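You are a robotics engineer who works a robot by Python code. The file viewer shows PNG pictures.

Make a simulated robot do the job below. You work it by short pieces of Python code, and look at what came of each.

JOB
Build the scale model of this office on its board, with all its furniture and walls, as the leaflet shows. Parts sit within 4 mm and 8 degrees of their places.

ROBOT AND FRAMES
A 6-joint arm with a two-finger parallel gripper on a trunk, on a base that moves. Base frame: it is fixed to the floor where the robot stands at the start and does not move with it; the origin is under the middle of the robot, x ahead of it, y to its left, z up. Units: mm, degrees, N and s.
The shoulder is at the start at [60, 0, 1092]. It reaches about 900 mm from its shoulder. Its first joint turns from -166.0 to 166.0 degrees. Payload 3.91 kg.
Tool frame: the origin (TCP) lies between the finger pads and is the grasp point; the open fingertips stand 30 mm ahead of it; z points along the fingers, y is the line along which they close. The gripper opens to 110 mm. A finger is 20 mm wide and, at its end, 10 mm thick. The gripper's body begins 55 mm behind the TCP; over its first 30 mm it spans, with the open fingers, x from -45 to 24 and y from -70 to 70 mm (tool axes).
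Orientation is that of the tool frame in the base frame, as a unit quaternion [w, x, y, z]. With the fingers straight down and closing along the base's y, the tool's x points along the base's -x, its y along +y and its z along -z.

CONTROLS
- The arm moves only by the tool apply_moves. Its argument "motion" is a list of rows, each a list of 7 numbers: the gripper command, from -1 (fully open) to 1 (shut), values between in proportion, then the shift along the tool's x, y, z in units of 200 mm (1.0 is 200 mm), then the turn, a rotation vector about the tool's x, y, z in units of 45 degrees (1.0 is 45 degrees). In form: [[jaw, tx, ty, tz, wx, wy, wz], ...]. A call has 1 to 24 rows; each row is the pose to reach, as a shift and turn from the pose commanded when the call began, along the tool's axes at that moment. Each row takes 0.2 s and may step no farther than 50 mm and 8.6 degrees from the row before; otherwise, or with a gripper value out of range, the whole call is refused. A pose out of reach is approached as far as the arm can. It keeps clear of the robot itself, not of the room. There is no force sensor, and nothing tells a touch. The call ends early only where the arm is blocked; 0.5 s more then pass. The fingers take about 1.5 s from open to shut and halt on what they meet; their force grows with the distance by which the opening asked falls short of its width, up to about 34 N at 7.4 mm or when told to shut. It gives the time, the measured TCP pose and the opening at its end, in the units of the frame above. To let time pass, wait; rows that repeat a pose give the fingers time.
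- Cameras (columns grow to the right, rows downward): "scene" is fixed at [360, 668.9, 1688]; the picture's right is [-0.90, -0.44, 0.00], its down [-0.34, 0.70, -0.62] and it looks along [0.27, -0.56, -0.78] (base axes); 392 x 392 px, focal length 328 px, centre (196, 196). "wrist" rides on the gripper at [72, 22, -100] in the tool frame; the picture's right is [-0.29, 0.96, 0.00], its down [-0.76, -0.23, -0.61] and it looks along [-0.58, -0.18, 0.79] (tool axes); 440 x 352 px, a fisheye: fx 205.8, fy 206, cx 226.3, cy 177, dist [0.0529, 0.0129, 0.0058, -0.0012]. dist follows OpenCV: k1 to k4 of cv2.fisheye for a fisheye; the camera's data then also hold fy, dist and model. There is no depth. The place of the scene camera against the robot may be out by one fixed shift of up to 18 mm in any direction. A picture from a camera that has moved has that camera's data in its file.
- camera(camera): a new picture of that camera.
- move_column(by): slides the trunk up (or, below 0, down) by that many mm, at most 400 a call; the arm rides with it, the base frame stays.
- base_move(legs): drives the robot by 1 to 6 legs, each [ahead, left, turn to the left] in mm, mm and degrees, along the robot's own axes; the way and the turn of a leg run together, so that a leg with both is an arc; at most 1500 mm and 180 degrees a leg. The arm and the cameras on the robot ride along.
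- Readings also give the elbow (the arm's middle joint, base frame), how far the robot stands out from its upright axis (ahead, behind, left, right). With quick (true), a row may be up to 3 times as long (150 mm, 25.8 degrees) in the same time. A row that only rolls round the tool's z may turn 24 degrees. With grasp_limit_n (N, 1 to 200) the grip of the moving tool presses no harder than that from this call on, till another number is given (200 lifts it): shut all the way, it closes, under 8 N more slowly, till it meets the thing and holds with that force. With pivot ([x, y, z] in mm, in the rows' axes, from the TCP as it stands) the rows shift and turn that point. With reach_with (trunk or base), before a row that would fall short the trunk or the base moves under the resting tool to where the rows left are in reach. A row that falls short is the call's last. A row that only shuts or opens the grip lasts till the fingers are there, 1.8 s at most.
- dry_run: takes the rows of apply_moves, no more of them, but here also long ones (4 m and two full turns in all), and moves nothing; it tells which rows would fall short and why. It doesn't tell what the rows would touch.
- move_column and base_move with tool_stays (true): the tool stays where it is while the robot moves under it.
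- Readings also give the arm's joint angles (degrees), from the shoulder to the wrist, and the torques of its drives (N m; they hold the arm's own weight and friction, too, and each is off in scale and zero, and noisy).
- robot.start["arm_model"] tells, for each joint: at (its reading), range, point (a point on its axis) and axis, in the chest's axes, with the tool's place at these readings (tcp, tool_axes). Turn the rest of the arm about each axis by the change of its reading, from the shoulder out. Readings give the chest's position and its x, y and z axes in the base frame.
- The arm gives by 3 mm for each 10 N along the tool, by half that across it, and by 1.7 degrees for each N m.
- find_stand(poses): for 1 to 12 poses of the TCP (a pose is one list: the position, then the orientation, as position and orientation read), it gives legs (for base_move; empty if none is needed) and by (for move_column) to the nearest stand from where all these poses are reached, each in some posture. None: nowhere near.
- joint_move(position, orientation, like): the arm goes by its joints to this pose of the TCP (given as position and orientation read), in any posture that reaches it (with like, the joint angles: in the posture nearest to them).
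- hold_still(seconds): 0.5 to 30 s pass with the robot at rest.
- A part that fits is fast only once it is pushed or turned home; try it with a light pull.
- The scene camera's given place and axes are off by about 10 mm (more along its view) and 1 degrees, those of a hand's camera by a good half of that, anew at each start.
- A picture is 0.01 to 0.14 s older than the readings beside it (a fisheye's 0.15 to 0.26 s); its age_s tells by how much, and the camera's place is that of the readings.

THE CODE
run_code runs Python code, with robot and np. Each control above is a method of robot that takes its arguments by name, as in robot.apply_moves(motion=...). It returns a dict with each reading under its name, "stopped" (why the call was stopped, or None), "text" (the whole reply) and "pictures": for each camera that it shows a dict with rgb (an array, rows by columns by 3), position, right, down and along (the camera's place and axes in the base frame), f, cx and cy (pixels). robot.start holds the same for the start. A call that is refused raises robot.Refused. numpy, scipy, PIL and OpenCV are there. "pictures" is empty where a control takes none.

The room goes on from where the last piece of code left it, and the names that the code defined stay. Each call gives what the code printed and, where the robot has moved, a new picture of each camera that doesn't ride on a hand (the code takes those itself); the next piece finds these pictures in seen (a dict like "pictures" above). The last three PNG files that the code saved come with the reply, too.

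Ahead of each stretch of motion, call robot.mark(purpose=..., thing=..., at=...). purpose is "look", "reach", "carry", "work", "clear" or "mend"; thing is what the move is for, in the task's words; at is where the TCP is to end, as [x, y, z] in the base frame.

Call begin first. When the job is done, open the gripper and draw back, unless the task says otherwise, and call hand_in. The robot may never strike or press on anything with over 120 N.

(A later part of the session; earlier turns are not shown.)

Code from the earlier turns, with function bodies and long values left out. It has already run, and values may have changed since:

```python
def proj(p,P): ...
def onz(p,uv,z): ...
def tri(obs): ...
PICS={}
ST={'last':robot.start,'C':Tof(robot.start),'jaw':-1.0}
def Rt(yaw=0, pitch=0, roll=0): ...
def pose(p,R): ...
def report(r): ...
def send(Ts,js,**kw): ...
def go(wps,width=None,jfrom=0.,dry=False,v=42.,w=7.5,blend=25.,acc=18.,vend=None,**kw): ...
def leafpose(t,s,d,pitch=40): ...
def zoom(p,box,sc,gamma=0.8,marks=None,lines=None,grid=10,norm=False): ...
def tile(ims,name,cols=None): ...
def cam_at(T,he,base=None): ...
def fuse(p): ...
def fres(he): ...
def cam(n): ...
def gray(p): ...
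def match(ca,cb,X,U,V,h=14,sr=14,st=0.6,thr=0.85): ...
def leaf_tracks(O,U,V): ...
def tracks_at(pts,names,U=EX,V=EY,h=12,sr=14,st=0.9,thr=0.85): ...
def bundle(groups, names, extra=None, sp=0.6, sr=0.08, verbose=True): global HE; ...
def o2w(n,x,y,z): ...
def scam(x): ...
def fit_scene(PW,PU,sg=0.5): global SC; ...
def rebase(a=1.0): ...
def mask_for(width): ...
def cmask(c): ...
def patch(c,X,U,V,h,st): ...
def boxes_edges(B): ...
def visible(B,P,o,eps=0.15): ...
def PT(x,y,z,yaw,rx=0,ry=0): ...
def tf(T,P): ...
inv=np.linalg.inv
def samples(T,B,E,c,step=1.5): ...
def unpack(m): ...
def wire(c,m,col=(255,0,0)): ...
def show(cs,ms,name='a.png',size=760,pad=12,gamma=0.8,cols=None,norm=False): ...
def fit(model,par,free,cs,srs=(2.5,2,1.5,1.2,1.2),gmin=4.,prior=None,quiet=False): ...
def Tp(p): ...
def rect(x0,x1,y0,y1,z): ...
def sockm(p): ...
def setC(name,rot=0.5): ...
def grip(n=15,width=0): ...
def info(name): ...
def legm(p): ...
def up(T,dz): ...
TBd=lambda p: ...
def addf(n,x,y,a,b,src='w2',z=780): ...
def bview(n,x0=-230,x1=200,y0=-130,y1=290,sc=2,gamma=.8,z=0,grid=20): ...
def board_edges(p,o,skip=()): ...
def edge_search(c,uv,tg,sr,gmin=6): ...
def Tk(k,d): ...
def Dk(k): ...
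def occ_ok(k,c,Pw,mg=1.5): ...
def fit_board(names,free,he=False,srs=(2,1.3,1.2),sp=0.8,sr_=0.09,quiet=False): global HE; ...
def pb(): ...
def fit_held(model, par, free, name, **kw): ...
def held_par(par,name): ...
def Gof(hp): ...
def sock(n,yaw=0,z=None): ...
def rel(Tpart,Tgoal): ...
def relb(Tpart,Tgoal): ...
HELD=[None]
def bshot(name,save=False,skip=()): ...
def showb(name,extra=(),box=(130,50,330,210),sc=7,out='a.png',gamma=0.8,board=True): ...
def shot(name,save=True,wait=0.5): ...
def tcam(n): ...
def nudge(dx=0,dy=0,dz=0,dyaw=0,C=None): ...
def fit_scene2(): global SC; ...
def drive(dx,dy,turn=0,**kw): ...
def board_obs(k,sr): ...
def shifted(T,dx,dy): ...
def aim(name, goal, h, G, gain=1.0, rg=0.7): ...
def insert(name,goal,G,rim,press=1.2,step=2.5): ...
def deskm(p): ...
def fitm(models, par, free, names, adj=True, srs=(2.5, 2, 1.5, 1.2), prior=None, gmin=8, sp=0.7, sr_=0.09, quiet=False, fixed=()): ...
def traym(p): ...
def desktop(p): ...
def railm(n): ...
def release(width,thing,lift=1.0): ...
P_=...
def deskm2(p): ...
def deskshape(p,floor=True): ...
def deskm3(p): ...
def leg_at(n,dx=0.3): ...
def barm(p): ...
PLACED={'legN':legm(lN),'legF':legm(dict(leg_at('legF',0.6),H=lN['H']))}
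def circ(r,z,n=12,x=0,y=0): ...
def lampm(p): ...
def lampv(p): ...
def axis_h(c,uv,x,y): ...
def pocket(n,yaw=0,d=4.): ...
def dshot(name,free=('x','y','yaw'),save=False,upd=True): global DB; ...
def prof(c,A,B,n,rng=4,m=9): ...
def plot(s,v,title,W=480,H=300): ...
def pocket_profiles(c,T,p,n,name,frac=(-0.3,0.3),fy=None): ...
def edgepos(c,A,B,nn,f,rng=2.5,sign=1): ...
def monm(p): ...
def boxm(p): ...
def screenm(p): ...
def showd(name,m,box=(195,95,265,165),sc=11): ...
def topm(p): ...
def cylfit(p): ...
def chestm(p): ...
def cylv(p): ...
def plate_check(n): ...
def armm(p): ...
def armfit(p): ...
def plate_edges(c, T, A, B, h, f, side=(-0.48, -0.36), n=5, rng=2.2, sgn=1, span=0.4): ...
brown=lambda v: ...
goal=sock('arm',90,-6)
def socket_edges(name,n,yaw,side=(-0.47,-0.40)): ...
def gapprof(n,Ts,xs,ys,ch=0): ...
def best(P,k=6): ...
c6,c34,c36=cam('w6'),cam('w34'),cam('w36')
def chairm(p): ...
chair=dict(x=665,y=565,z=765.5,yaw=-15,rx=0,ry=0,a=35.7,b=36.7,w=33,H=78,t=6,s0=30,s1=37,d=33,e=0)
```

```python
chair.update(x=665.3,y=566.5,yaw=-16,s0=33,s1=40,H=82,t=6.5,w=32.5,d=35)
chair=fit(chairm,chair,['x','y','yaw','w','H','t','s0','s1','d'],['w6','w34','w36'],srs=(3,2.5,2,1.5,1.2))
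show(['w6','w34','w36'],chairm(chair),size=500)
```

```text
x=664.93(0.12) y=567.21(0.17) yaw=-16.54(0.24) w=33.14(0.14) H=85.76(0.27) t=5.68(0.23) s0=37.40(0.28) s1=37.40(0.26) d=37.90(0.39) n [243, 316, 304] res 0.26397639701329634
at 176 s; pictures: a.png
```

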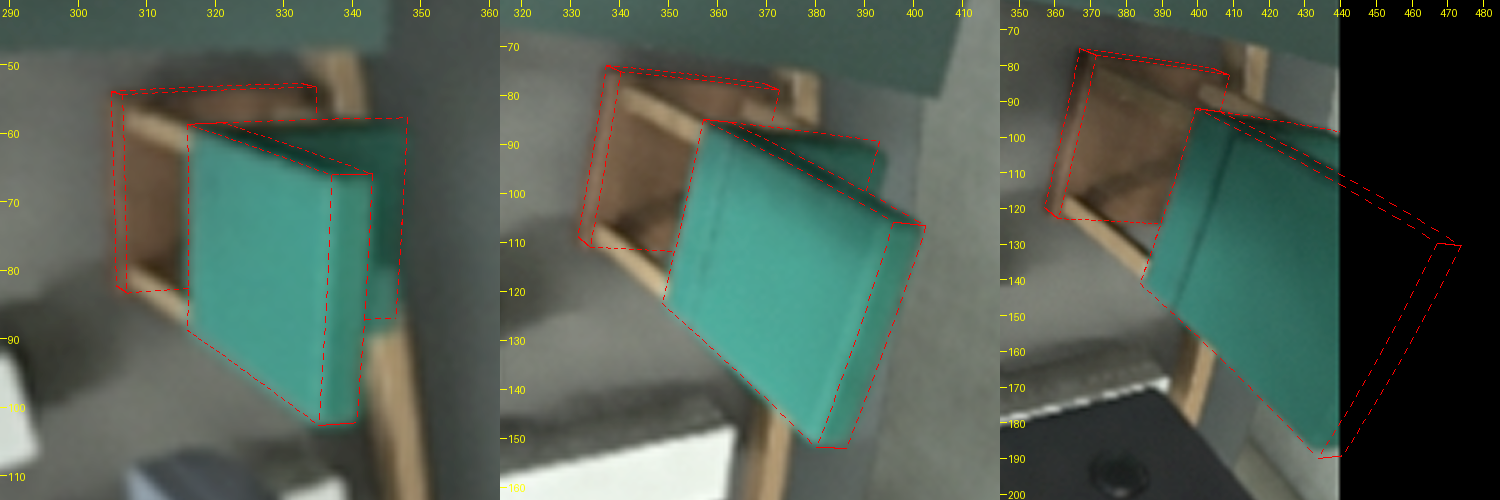

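```python
print(PLACED['box'])
chair.update(s0=37.4,s1=45,d=37,t=6)
Tch=Tp(chair);pg=tf(Tch,(0,-chair['d']/2+3,chair['H']-1))[0];print(pg)
goalC=sock('chair',0,-6);pd=tf(goalC,(0,-chair['d']/2+3,chair['H']-1))[0];print(pd,np.linalg.norm(pd+[0,0,205]-np.array([202.7,168.5,1092])))
go([pose(pd+[0,0,120],Rt(-2)),pose(pd,Rt(-2))],dry=True)
```

```text
(array([[  -0.04,    1.  ,   -0.  ,  728.51],
       [  -1.  ,   -0.04,   -0.  , -142.38],
       [  -0.  ,    0.  ,    1.  ,  849.16],
       [   0.  ,    0.  ,    0.  ,    1.  ]]), [(-21.1, 21.1, -16.1, 16.1, 0, 10.0)])
[660.52 552.35 850.26]
[ 767.41 -220.94  866.97] 686.2694061169597
16 rows every row is in reach
at 176 s; pictures: scene
```

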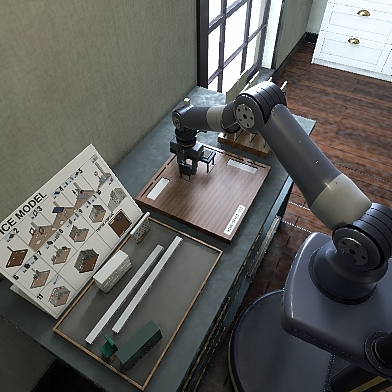

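```python
PLACED['arm']=(goal.copy(),[(-23.6,23.6,-24.2,24.2,0,68)]);HELD[0]=None
release(62,'armchair')
C=ST['C']
robot.mark(purpose='reach',thing='green chair',at=list(pg.round()))
Hv=pose(pg+[0,0,52],Rt(-16.5))
go([up(C,105),pose([690,480,975],Rt(-10)),Hv],width=32,jfrom=0.3,v=48,blend=40)
shot('w70');info('w70')
_=fitm([traym,railm('r1'),railm('r2')],P_,[],['w70'])
show(['w70'],chairm(chair),size=900,pad=25)
```

```text
t 176.3 pos [770.8, -75.5, 845.8] err [-1.29 -2.32 -0.82] rot [-0.13 -0.27  0.02] w 61.6 stop None 
   q [23.3, 71.3, 0.0, 47.0, 0.1, 61.5, -111.3] tq [-0.2, -23.57, -0.4, -6.17, -0.16, -0.01, 0.03] chest [142.6, 168.2, 1092.2]
t 181.3 pos [661.7, 549.9, 901.5] err [ 1.18 -2.45 -0.76] rot [-0.23  0.03 -0.18] w 31.7 stop None 
   q [-39.5, 62.7, 0.0, 54.2, -0.1, 63.1, 56.4] tq [0.04, -22.18, -0.23, -6.31, -0.07, 0.07, -0.01] chest [142.5, 170.0, 1093.1]
w70 fused-cmd [ 0.95 -2.24 -2.02] [-0.21 -0.03 -0.15]
 res 0.13
   w70 717 [-0.07  1.08  1.16 -0.07  0.04  0.07]
at 182 s; pictures: scene, w70.png, a.png
```

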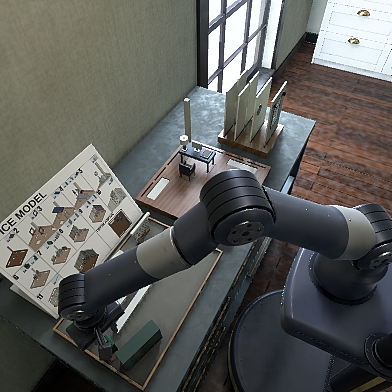

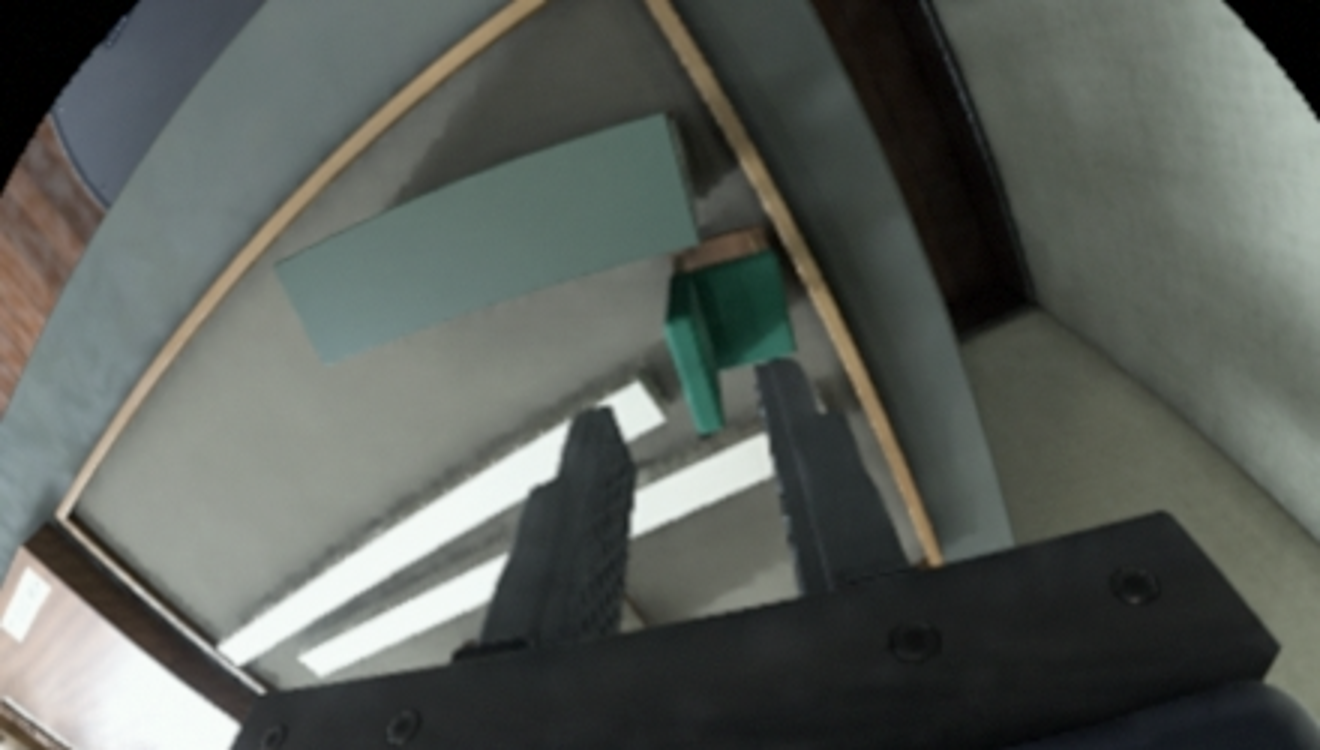

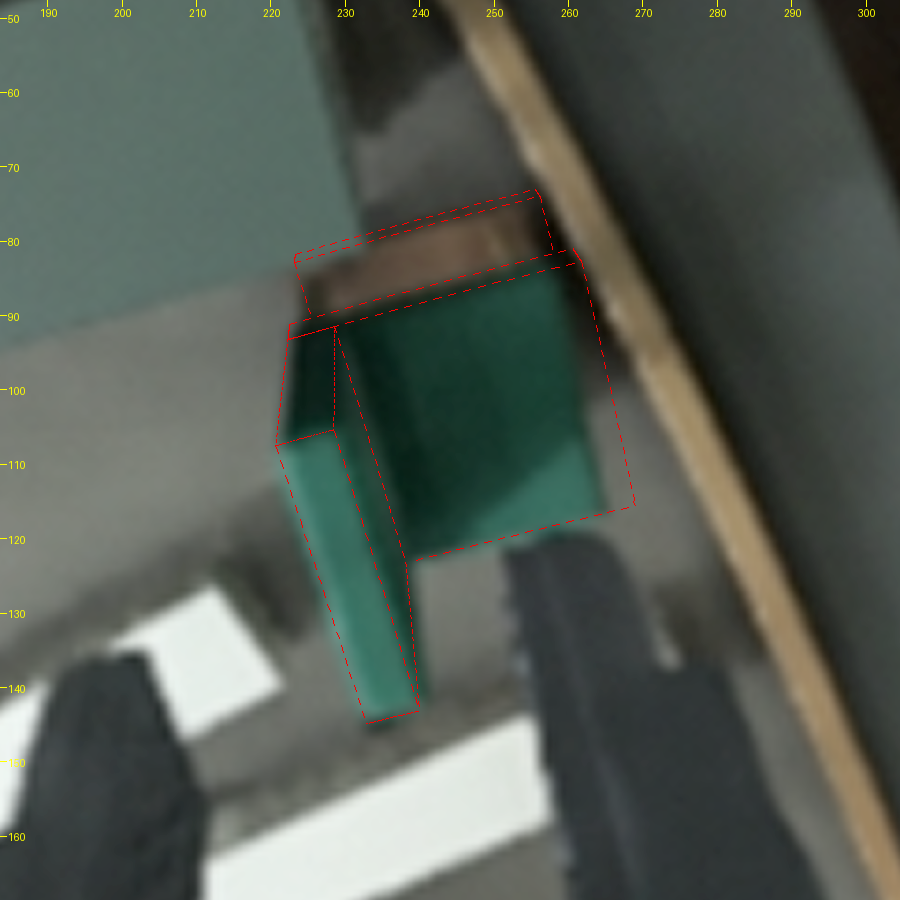

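```python
def chairm(p):
    a,b,w,H,t,s0,s1,y0,y1=p['a'],p['b'],p['w'],p['H'],p['t'],p['s0'],p['s1'],p['y0'],p['y1']
    return Tp(p),[(-a/2,a/2,-b/2,b/2,0,6),(-w/2,w/2,y0,y1,s0,s1),(-w/2,w/2,y0,y0+t,s1,H)]
chair.update(y0=-18,y1=15.5,s0=36,s1=44)
chair=fit(chairm,chair,['x','y','yaw','w','H','t','s0','s1','y0','y1'],['w6','w34','w36','w70'],srs=(2,1.5,1.2))
show(['w6','w34','w36','w70'],chairm(chair),size=600,cols=2)
shelf=dict(x=600,y=515,z=765.5,yaw=73,rx=0,ry=0,a=115,b=34,H=72)
print(onz(cam('w70'),np.array([(91.5,88.3),(222,37.5),(232.5,81.5),(108,121)]),838))
show(['w6','w7','w34','w70'],boxm(shelf),'b.png',size=600,cols=2)
```

```text
x=665.11(0.09) y=566.50(0.16) yaw=-16.31(0.25) w=33.45(0.15) H=84.68(0.19) t=5.69(0.18) s0=36.27(0.25) s1=45.19(0.19) y0=-17.31(0.22) y1=15.59(0.27) n [194, 313, 307, 167] res 0.252686761481727
[[566.16 471.86 838.  ]
 [602.81 582.16 838.  ]
 [634.53 570.67 838.  ]
 [597.18 461.2  838.  ]]
at 182 s; pictures: a.png, b.png
```

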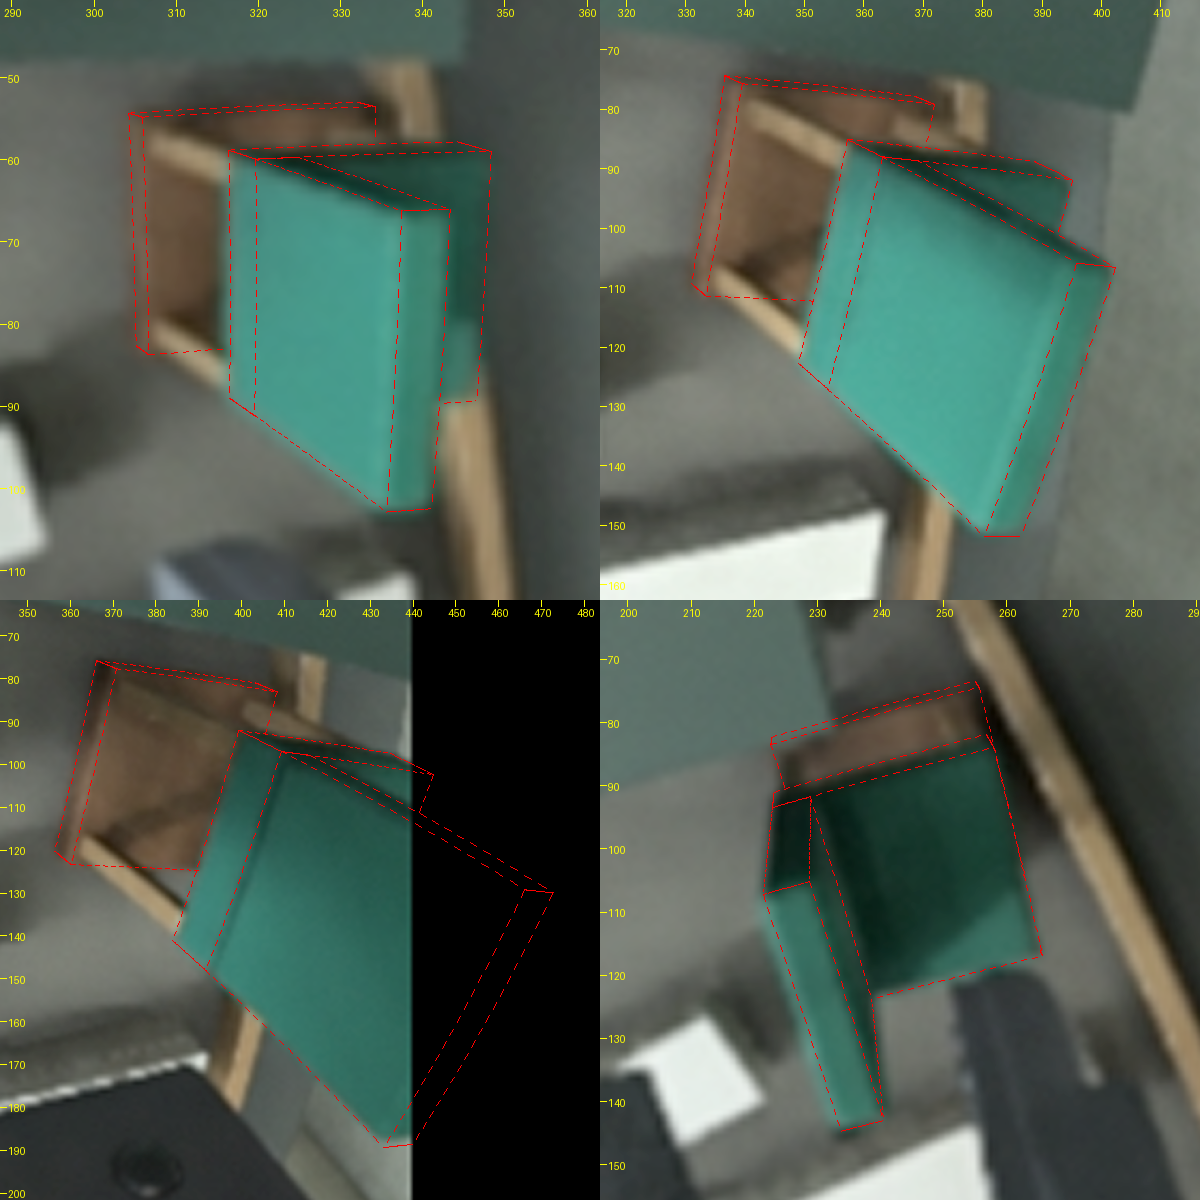

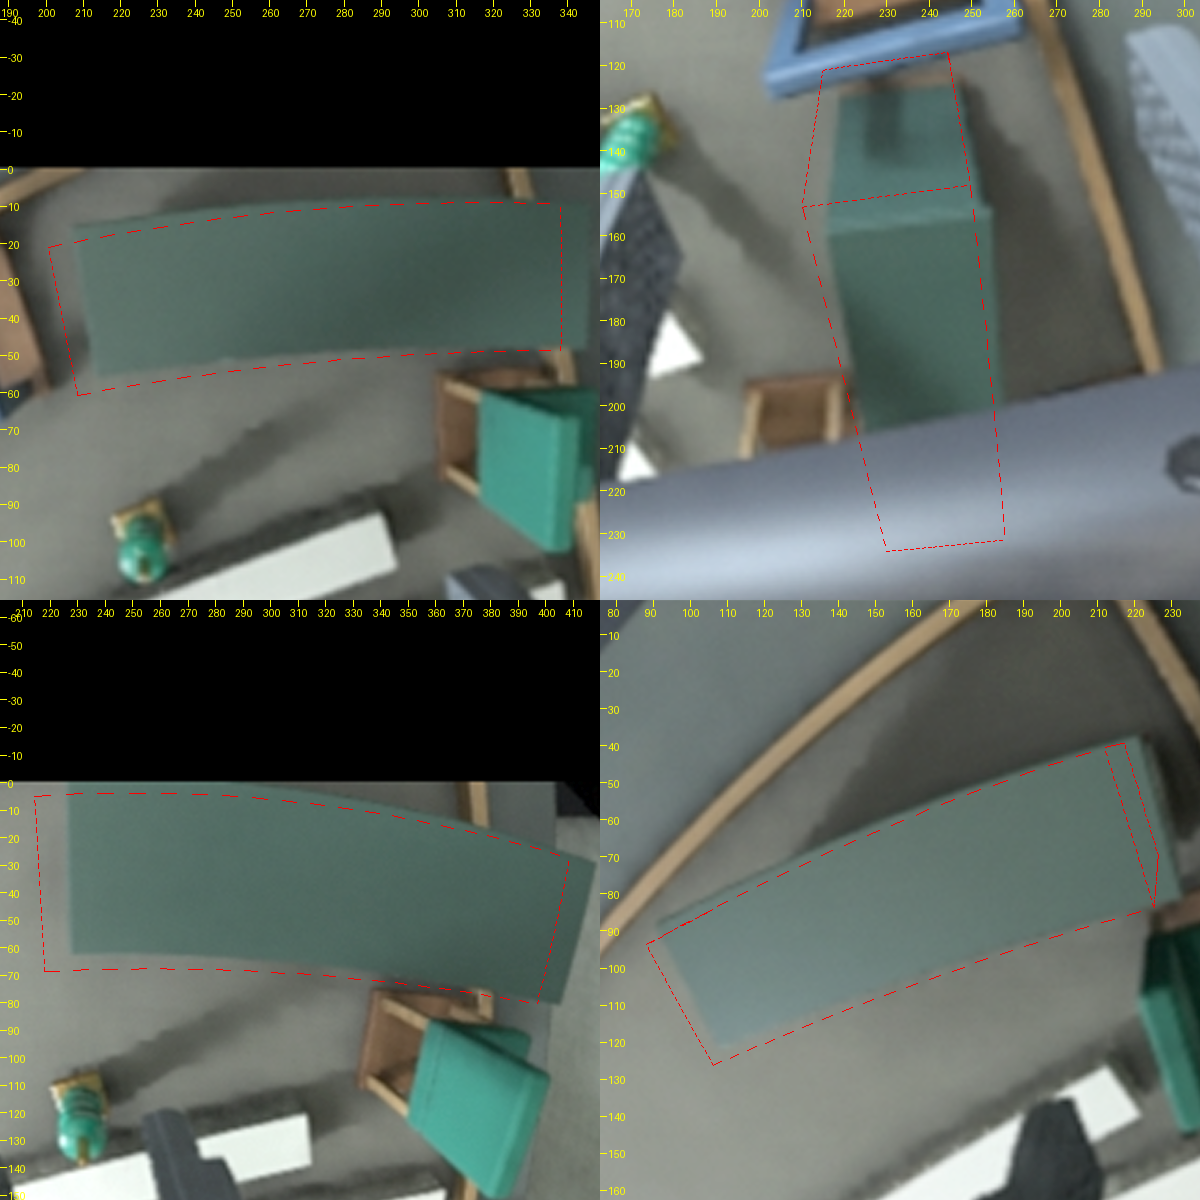

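```python
Tch=Tp(chair);pg=tf(Tch,(0,chair['y0']+chair['t']/2,chair['H']-1))[0]
Tg=pose(pg,Rt(chair['yaw']))
T=aim('w70',Tg,0,np.eye(4),0.8)
go([T],width=22,v=25)
shot('w71');info('w71')
_=fitm([traym,railm('r1'),railm('r2')],P_,[],['w71'])
ch2=fit(chairm,chair,['x','y','yaw'],['w71'],srs=(2,1.5,1.2))
print(held_par(ch2,'w71'))
show(['w71'],chairm(ch2),size=900,pad=25)
```

```text
t 183.2 pos [660.4, 552.2, 848.3] err [ 0.15 -1.3  -1.74] rot [0.05 0.09 0.1 ] w 21.6 stop None 
   q [-39.7, 67.9, 0.0, 54.0, 0.2, 58.0, 55.9] tq [0.1, -22.59, -0.21, -6.15, -0.03, 0.01, -0.07] chest [142.6, 170.1, 1093.1]
w71 fused-cmd [ 0.46 -1.97 -2.21] [ 0.02 -0.    0.1 ]
 res 0.17
   w71 554 [-1.21  1.42  0.88  0.05  0.06  0.03]
x=665.44(0.15) y=565.96(0.13) yaw=-14.51(0.43) n [150] res 0.290104534093123
{'x': np.float64(2.2563042023418802), 'y': np.float64(13.805792108228502), 'z': np.float64(-83.2655028411391), 'yaw': np.float64(1.6657021744966858), 'rx': np.float64(-0.23921444414861628), 'ry': np.float64(-0.11375852714602237), 'a': 35.7, 'b': 36.7, 'w': 33.451001062532406, 'H': 84.68290882342427, 't': 5.689235703813215, 's0': 36.26679758291366, 's1': 45.19001584786461, 'd': 37, 'e': 0, 'y0': -17.308375817377062, 'y1': 15.58926194189373}
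at 184 s; pictures: scene, w71.png, a.png
```

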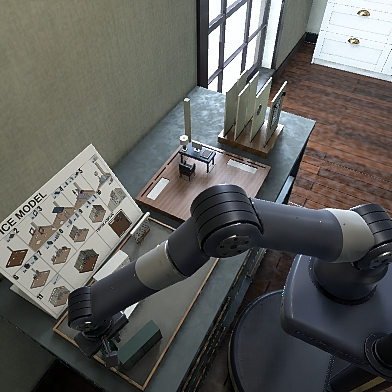

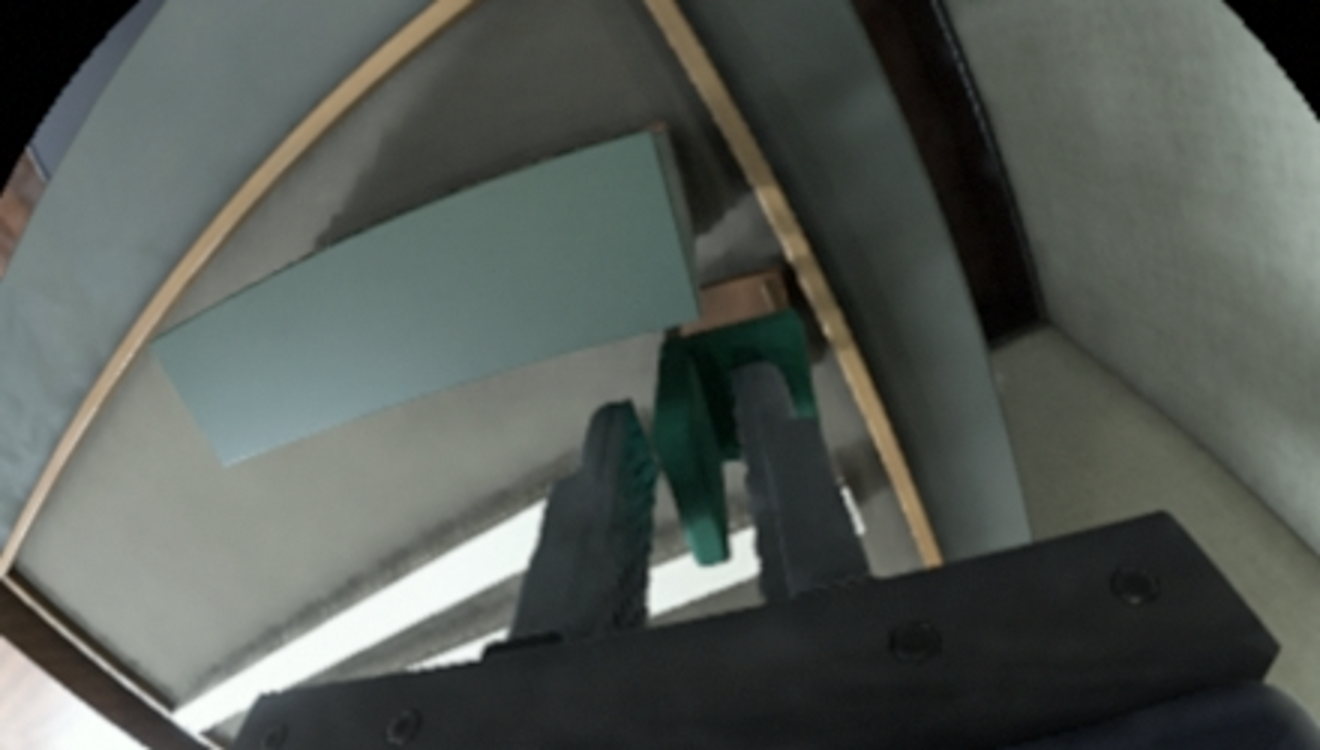

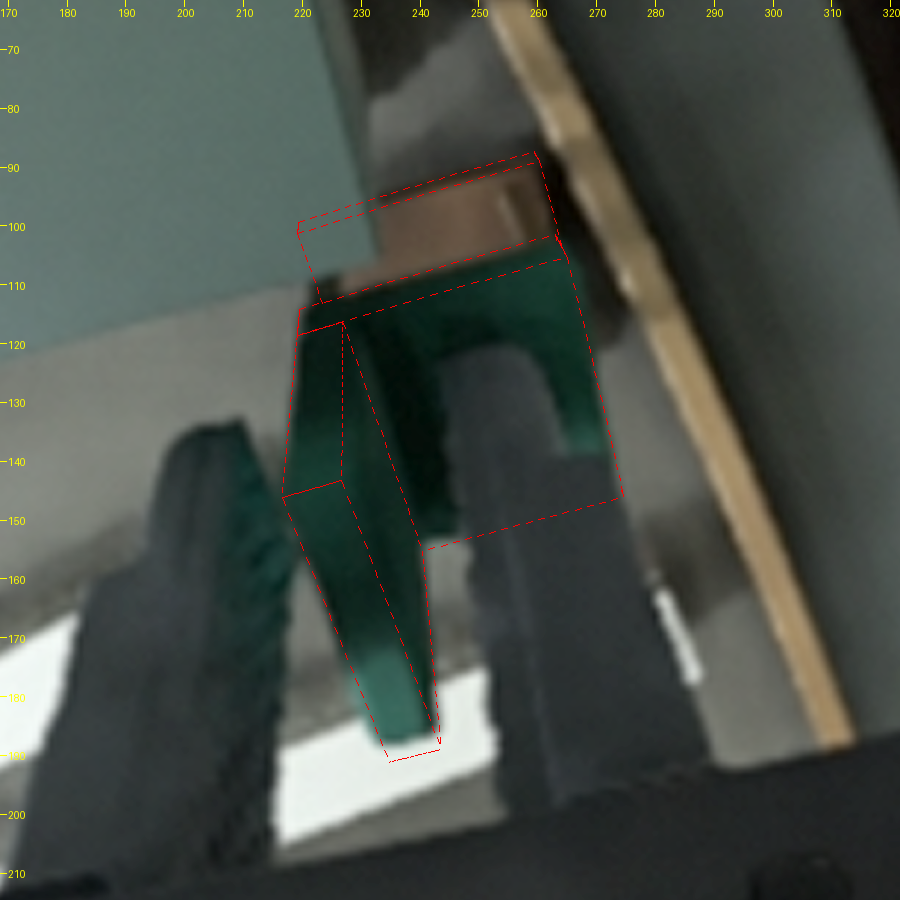

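```python
grip(18)
shot('w72',wait=0.5);info('w72')
hG=held_par(chair,'w71');hG.update(yaw=0,rx=0,ry=0,y=14.46)
hG,c_=fit_held(chairm,hG,['x','y','z'],'w72',srs=(2,1.5,1.2),prior={'z':0.5})
show([c_],chairm(hG),size=900,pad=25,gamma=0.6)
```

```text
t 185.2 pos [660.8, 552.0, 848.3] err [ 0.55 -1.5  -1.74] rot [-0.08 -0.01 -0.02] w 7.1 stop None 
   q [-39.7, 67.9, 0.0, 53.9, 0.1, 58.0, 56.1] tq [0.46, -23.0, -0.27, -5.83, -0.03, -0.08, -0.07] chest [142.6, 170.1, 1093.1]
w72 fused-cmd [ 0.13 -2.14 -1.72] [-0.1  -0.01 -0.01]
x=1.74(0.22) y=14.53(0.18) z=-83.25(0.49) n [110] res 0.27529622458170205
at 186 s; pictures: scene, w72.png, a.png
```

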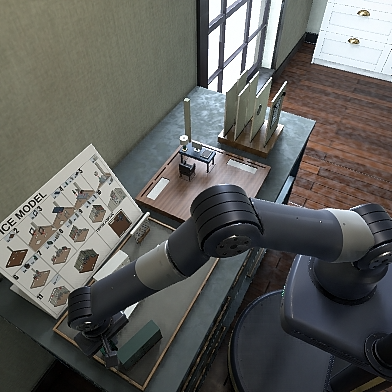

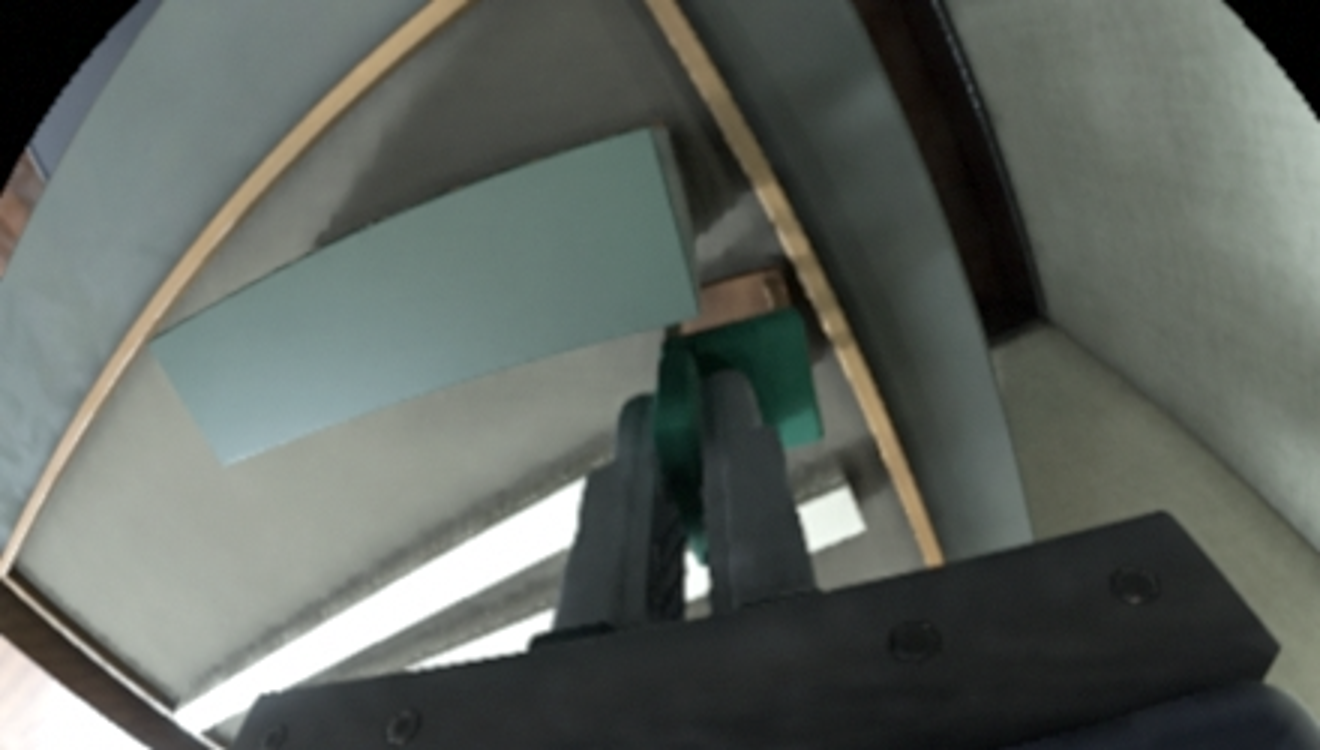

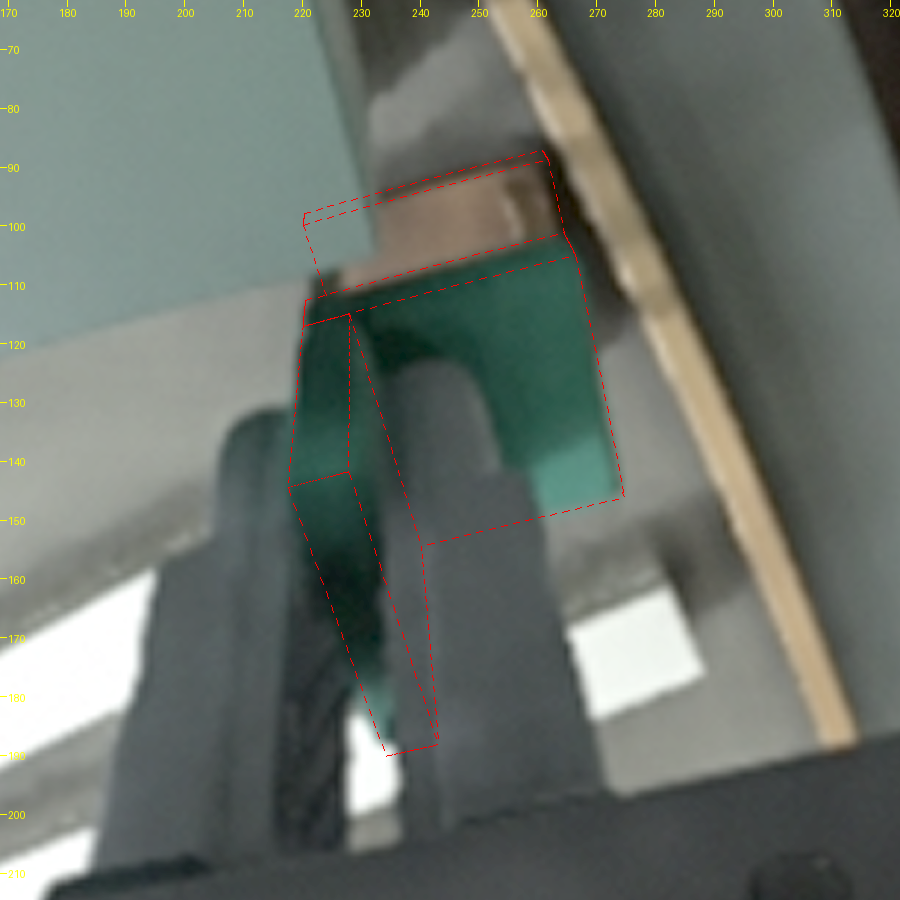

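```python
print(PLACED['desk'])
for P in ([545,-380,900],[620,-380,900],[700,-330,900]):
    print(P);[print('  ',b) for b in best(P,10)]
tile([zoom(cam('w0'),(60,60,300,260),3.2),zoom(cam('w1'),(60,20,300,220),3.2),zoom(cam('w2'),(0,0,240,200),3.2),zoom(cam('w47'),(0,0,440,250),1.75)],'a.png',2)
zoom(cam('s0'),(205,65,305,165),10).save('b.png')
```

```text
(array([[   1.  ,    0.04,    0.  ,  766.08],
       [  -0.04,    1.  ,    0.  , -143.38],
       [   0.  ,    0.  ,    1.  ,  852.07],
       [   0.  ,    0.  ,    0.  ,    1.  ]]), [(-63, 63, -30, 30, -13, 0)])
[545, -380, 900]
   (432, 'w0', [209.0, 185.0], [290.0, -264.0, 1229.0])
   (448, 'w1', [117.0, 156.0], [414.0, -106.0, 1230.0])
[620, -380, 900]
   (476, 'w1', [135.0, 183.0], [414.0, -106.0, 1230.0])
   (480, 'w0', [220.0, 209.0], [290.0, -264.0, 1229.0])
[700, -330, 900]
   (226, 'w54', [16.0, 205.0], [664.0, -125.0, 986.0])
   (228, 'w53', [20.0, 203.0], [663.0, -123.0, 988.0])
   (230, 'w52', [23.0, 191.0], [667.0, -125.0, 997.0])
   (274, 'w58', [27.0, 141.0], [702.0, -103.0, 1052.0])
   (322, 'w2', [22.0, 205.0], [637.0, -40.0, 1025.0])
   (491, 'w1', [170.0, 204.0], [414.0, -106.0, 1230.0])
at 186 s; pictures: a.png, b.png
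```

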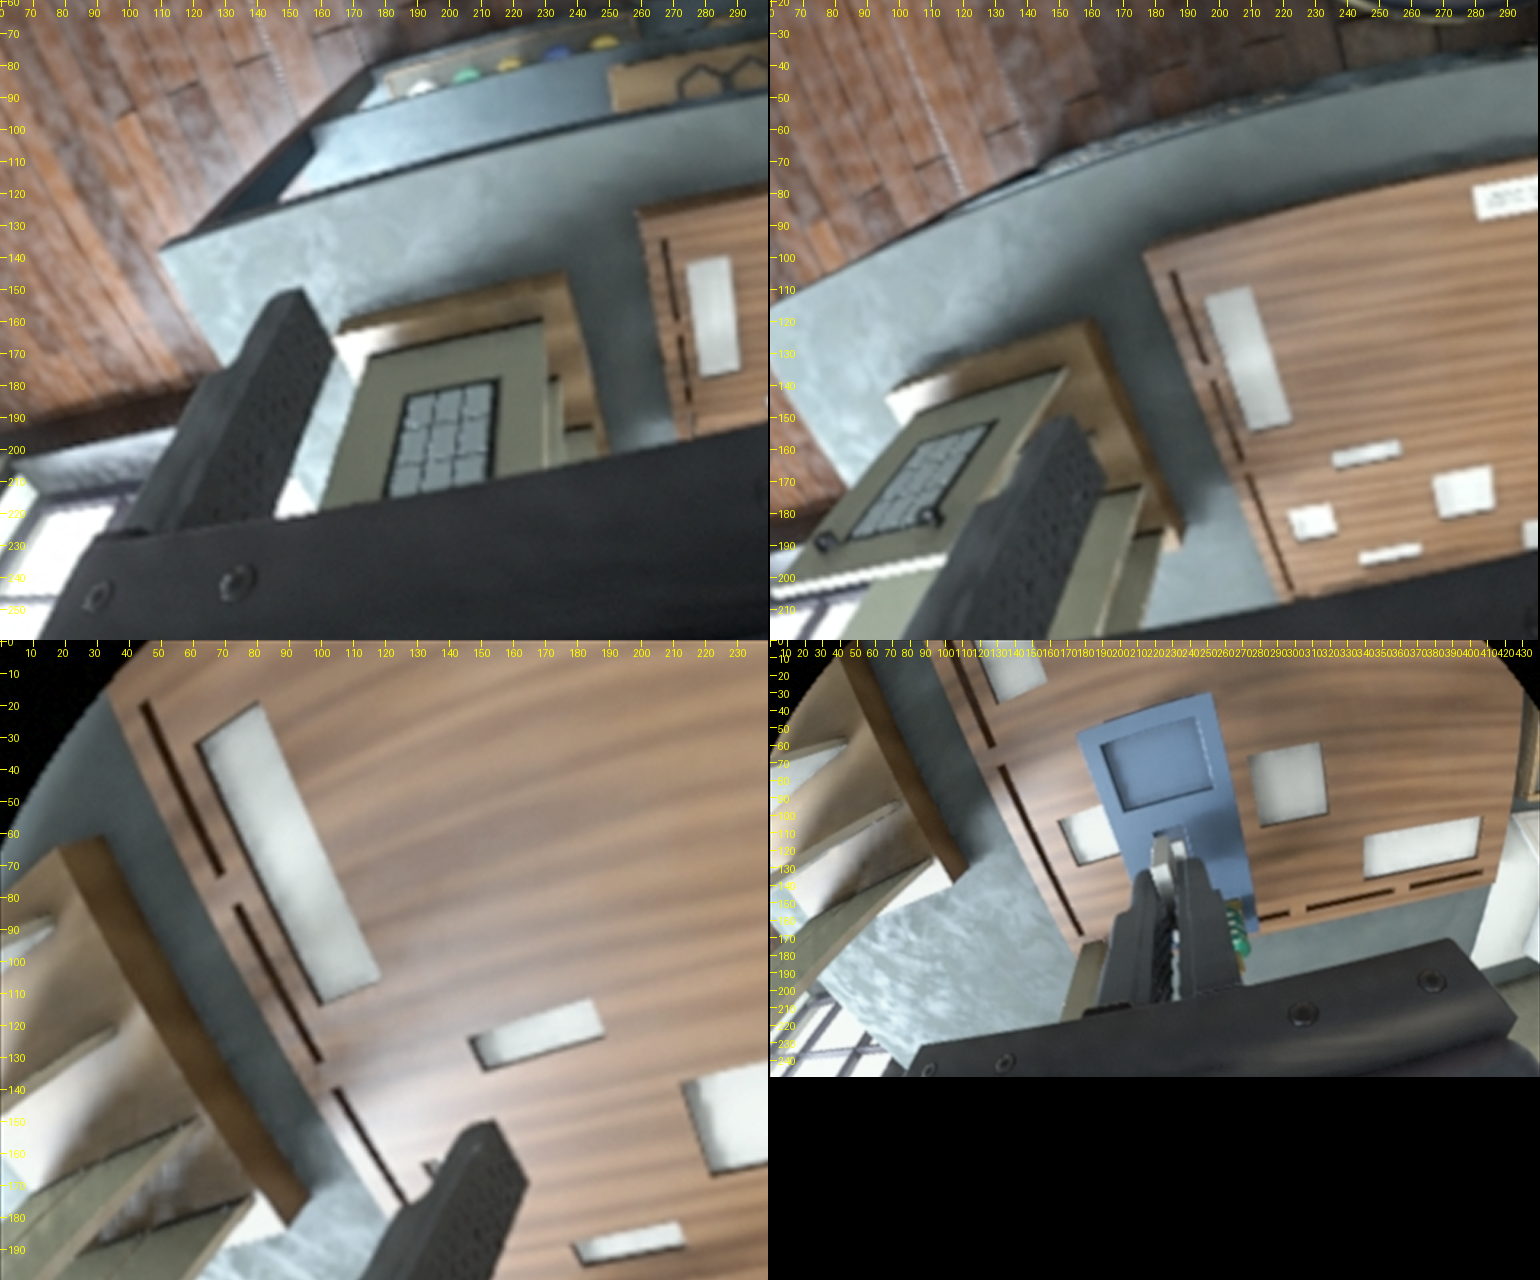

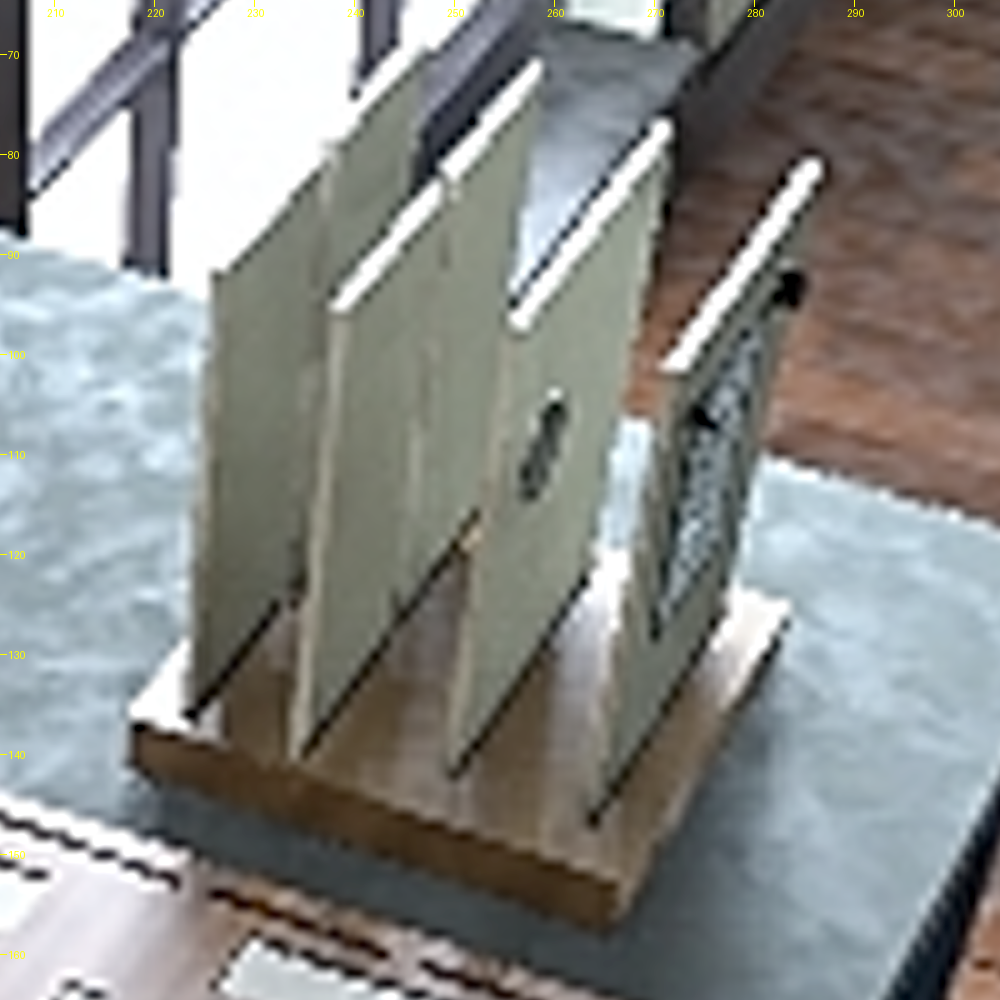

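```python
tile([zoom(cam(n),(0,20,130,260),3.3) for n in ('w2','w47','w52','w58')],'a.png')
c2,c47,c0,c1,cs=cam('w2'),cam('w47'),cam('w0'),cam('w1'),cam('s0')
print('corner far top',tri([(c2,(90,183)),(c47,(104,137)),(c1,(185,191))]),'near top',tri([(c2,(18.5,64)),(c0,(234,153)),(c1,(157,129))]))
for z in (783,785):
  print(z,onz(c2,np.array([(79,173),(62,149),(17,88)]),z).round(1))
  print(onz(c0,np.array([(229,159),(175,171)]),z).round(1),onz(c1,np.array([(153,134.5),(106,149)]),z).round(1))
```

```text
corner far top (array([ 764.97, -339.03,  776.72]), [1.6, 3.9, 3.9]) near top (array([ 549.29, -321.56,  789.46]), [8.9, 3.9, 6.8])
783 [[ 737.7 -337.6  783. ]
 [ 686.8 -336.7  783. ]
 [ 566.8 -349.8  783. ]]
[[ 567.7 -343.5  783. ]
 [ 562.5 -496.   783. ]] [[ 568.5 -344.2  783. ]
 [ 561.2 -497.5  783. ]]
785 [[ 736.8 -335.2  785. ]
 [ 686.4 -334.3  785. ]
 [ 567.4 -347.2  785. ]]
[[ 566.5 -343.2  785. ]
 [ 561.3 -495.   785. ]] [[ 567.8 -343.1  785. ]
 [ 560.5 -495.8  785. ]]
at 186 s; pictures: a.png
```

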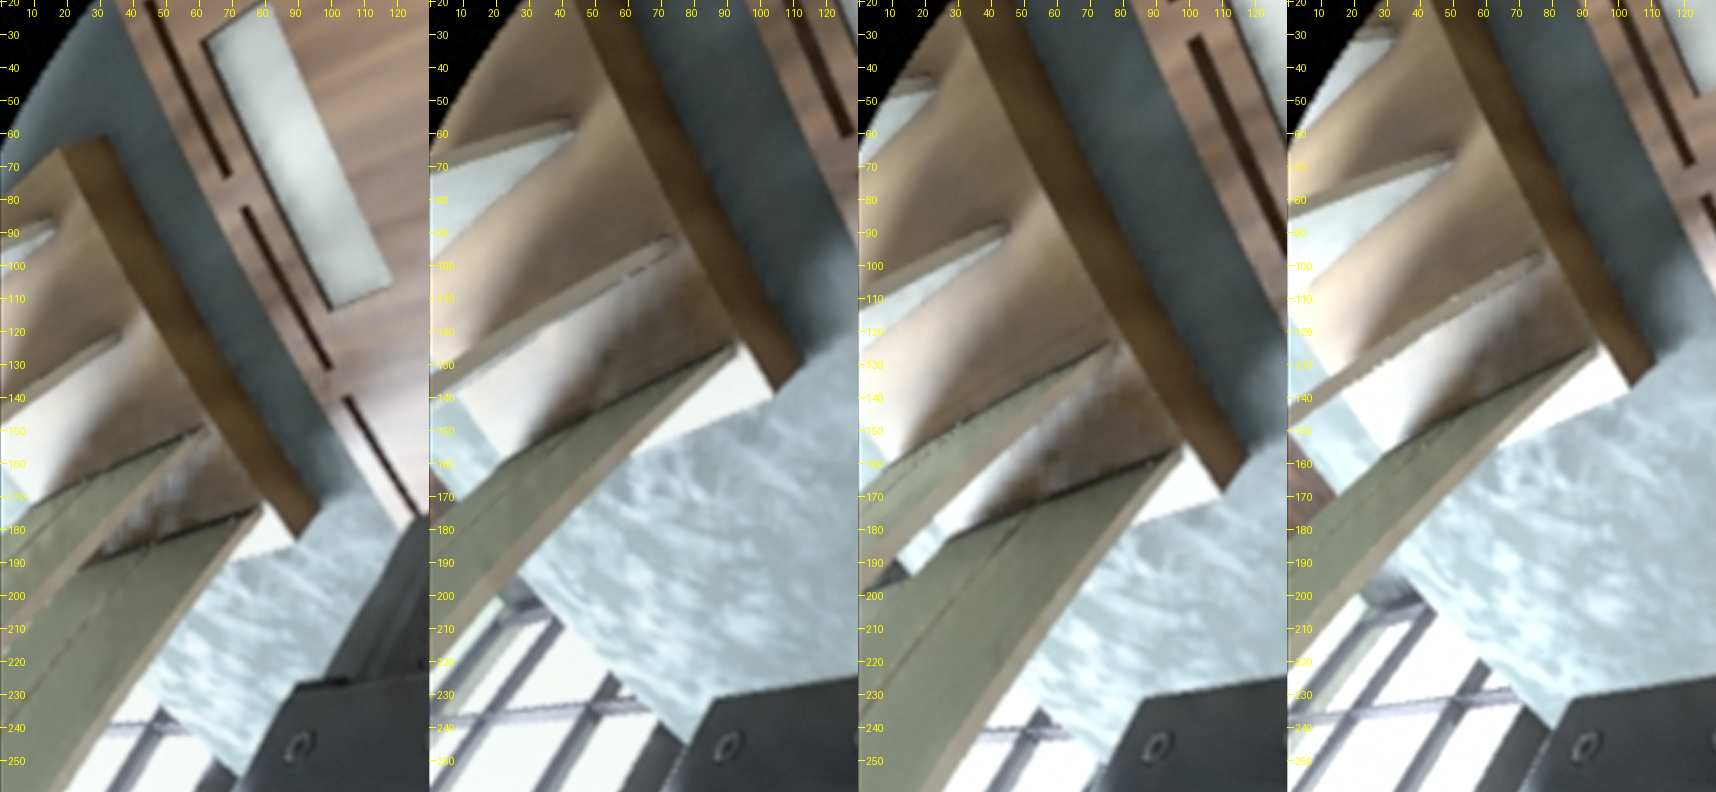

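```python
G=Gof(hG);goal=sock('chair',0,-6);HELD[0]=(G,[(-18,18,-18.5,18.5,0,86)])
Td=goal@inv(G);C=ST['C']
robot.mark(purpose='carry',thing='green chair',at=list(Td[:3,3].round()))
go([up(C,105),pose([665,-130,958],Rt(-4)),pose([705,-222,952],Td[:3,:3]),up(Td,70),up(Td,24)],v=48,blend=30)
bshot('w73',True);print(relb(PICS['w73']['Tb']@G,goal))
hG2,c_=fit_held(chairm,hG,['x','y','z','yaw'],'w73',srs=(2,1.5,1.2),prior={'z':0.5})
showb('w73',extra=[(PICS['w73']['Tb']@Gof(hG2),chairm(hG2)[1])],box=(190,60,300,170),sc=10)
```

```text
t 191.0 pos [762.1, -221.8, 886.1] err [-3.61 -1.89 -3.35] rot [-0.11  0.   -0.33] w 7.1 stop None 
   q [35.0, 81.1, 0.0, 18.4, -0.1, 80.4, -32.5] tq [0.08, -26.0, -0.27, -7.09, -0.12, -0.05, 0.0] chest [143.0, 167.1, 1092.0]
w73 fused-cmd [-3.54 -2.16 -2.75] [-0.11 -0.04 -0.31]
  board says [-0.37 -0.23  0.86  0.07 -0.11  0.05]
[-3.54 -2.59 22.11 -0.04 -0.15 -0.27]
x=1.82(0.18) y=14.39(0.14) z=-83.25(0.47) yaw=0.21(0.54) n [124] res 0.21390105456984213
at 192 s; pictures: scene, w73.png, a.png
```

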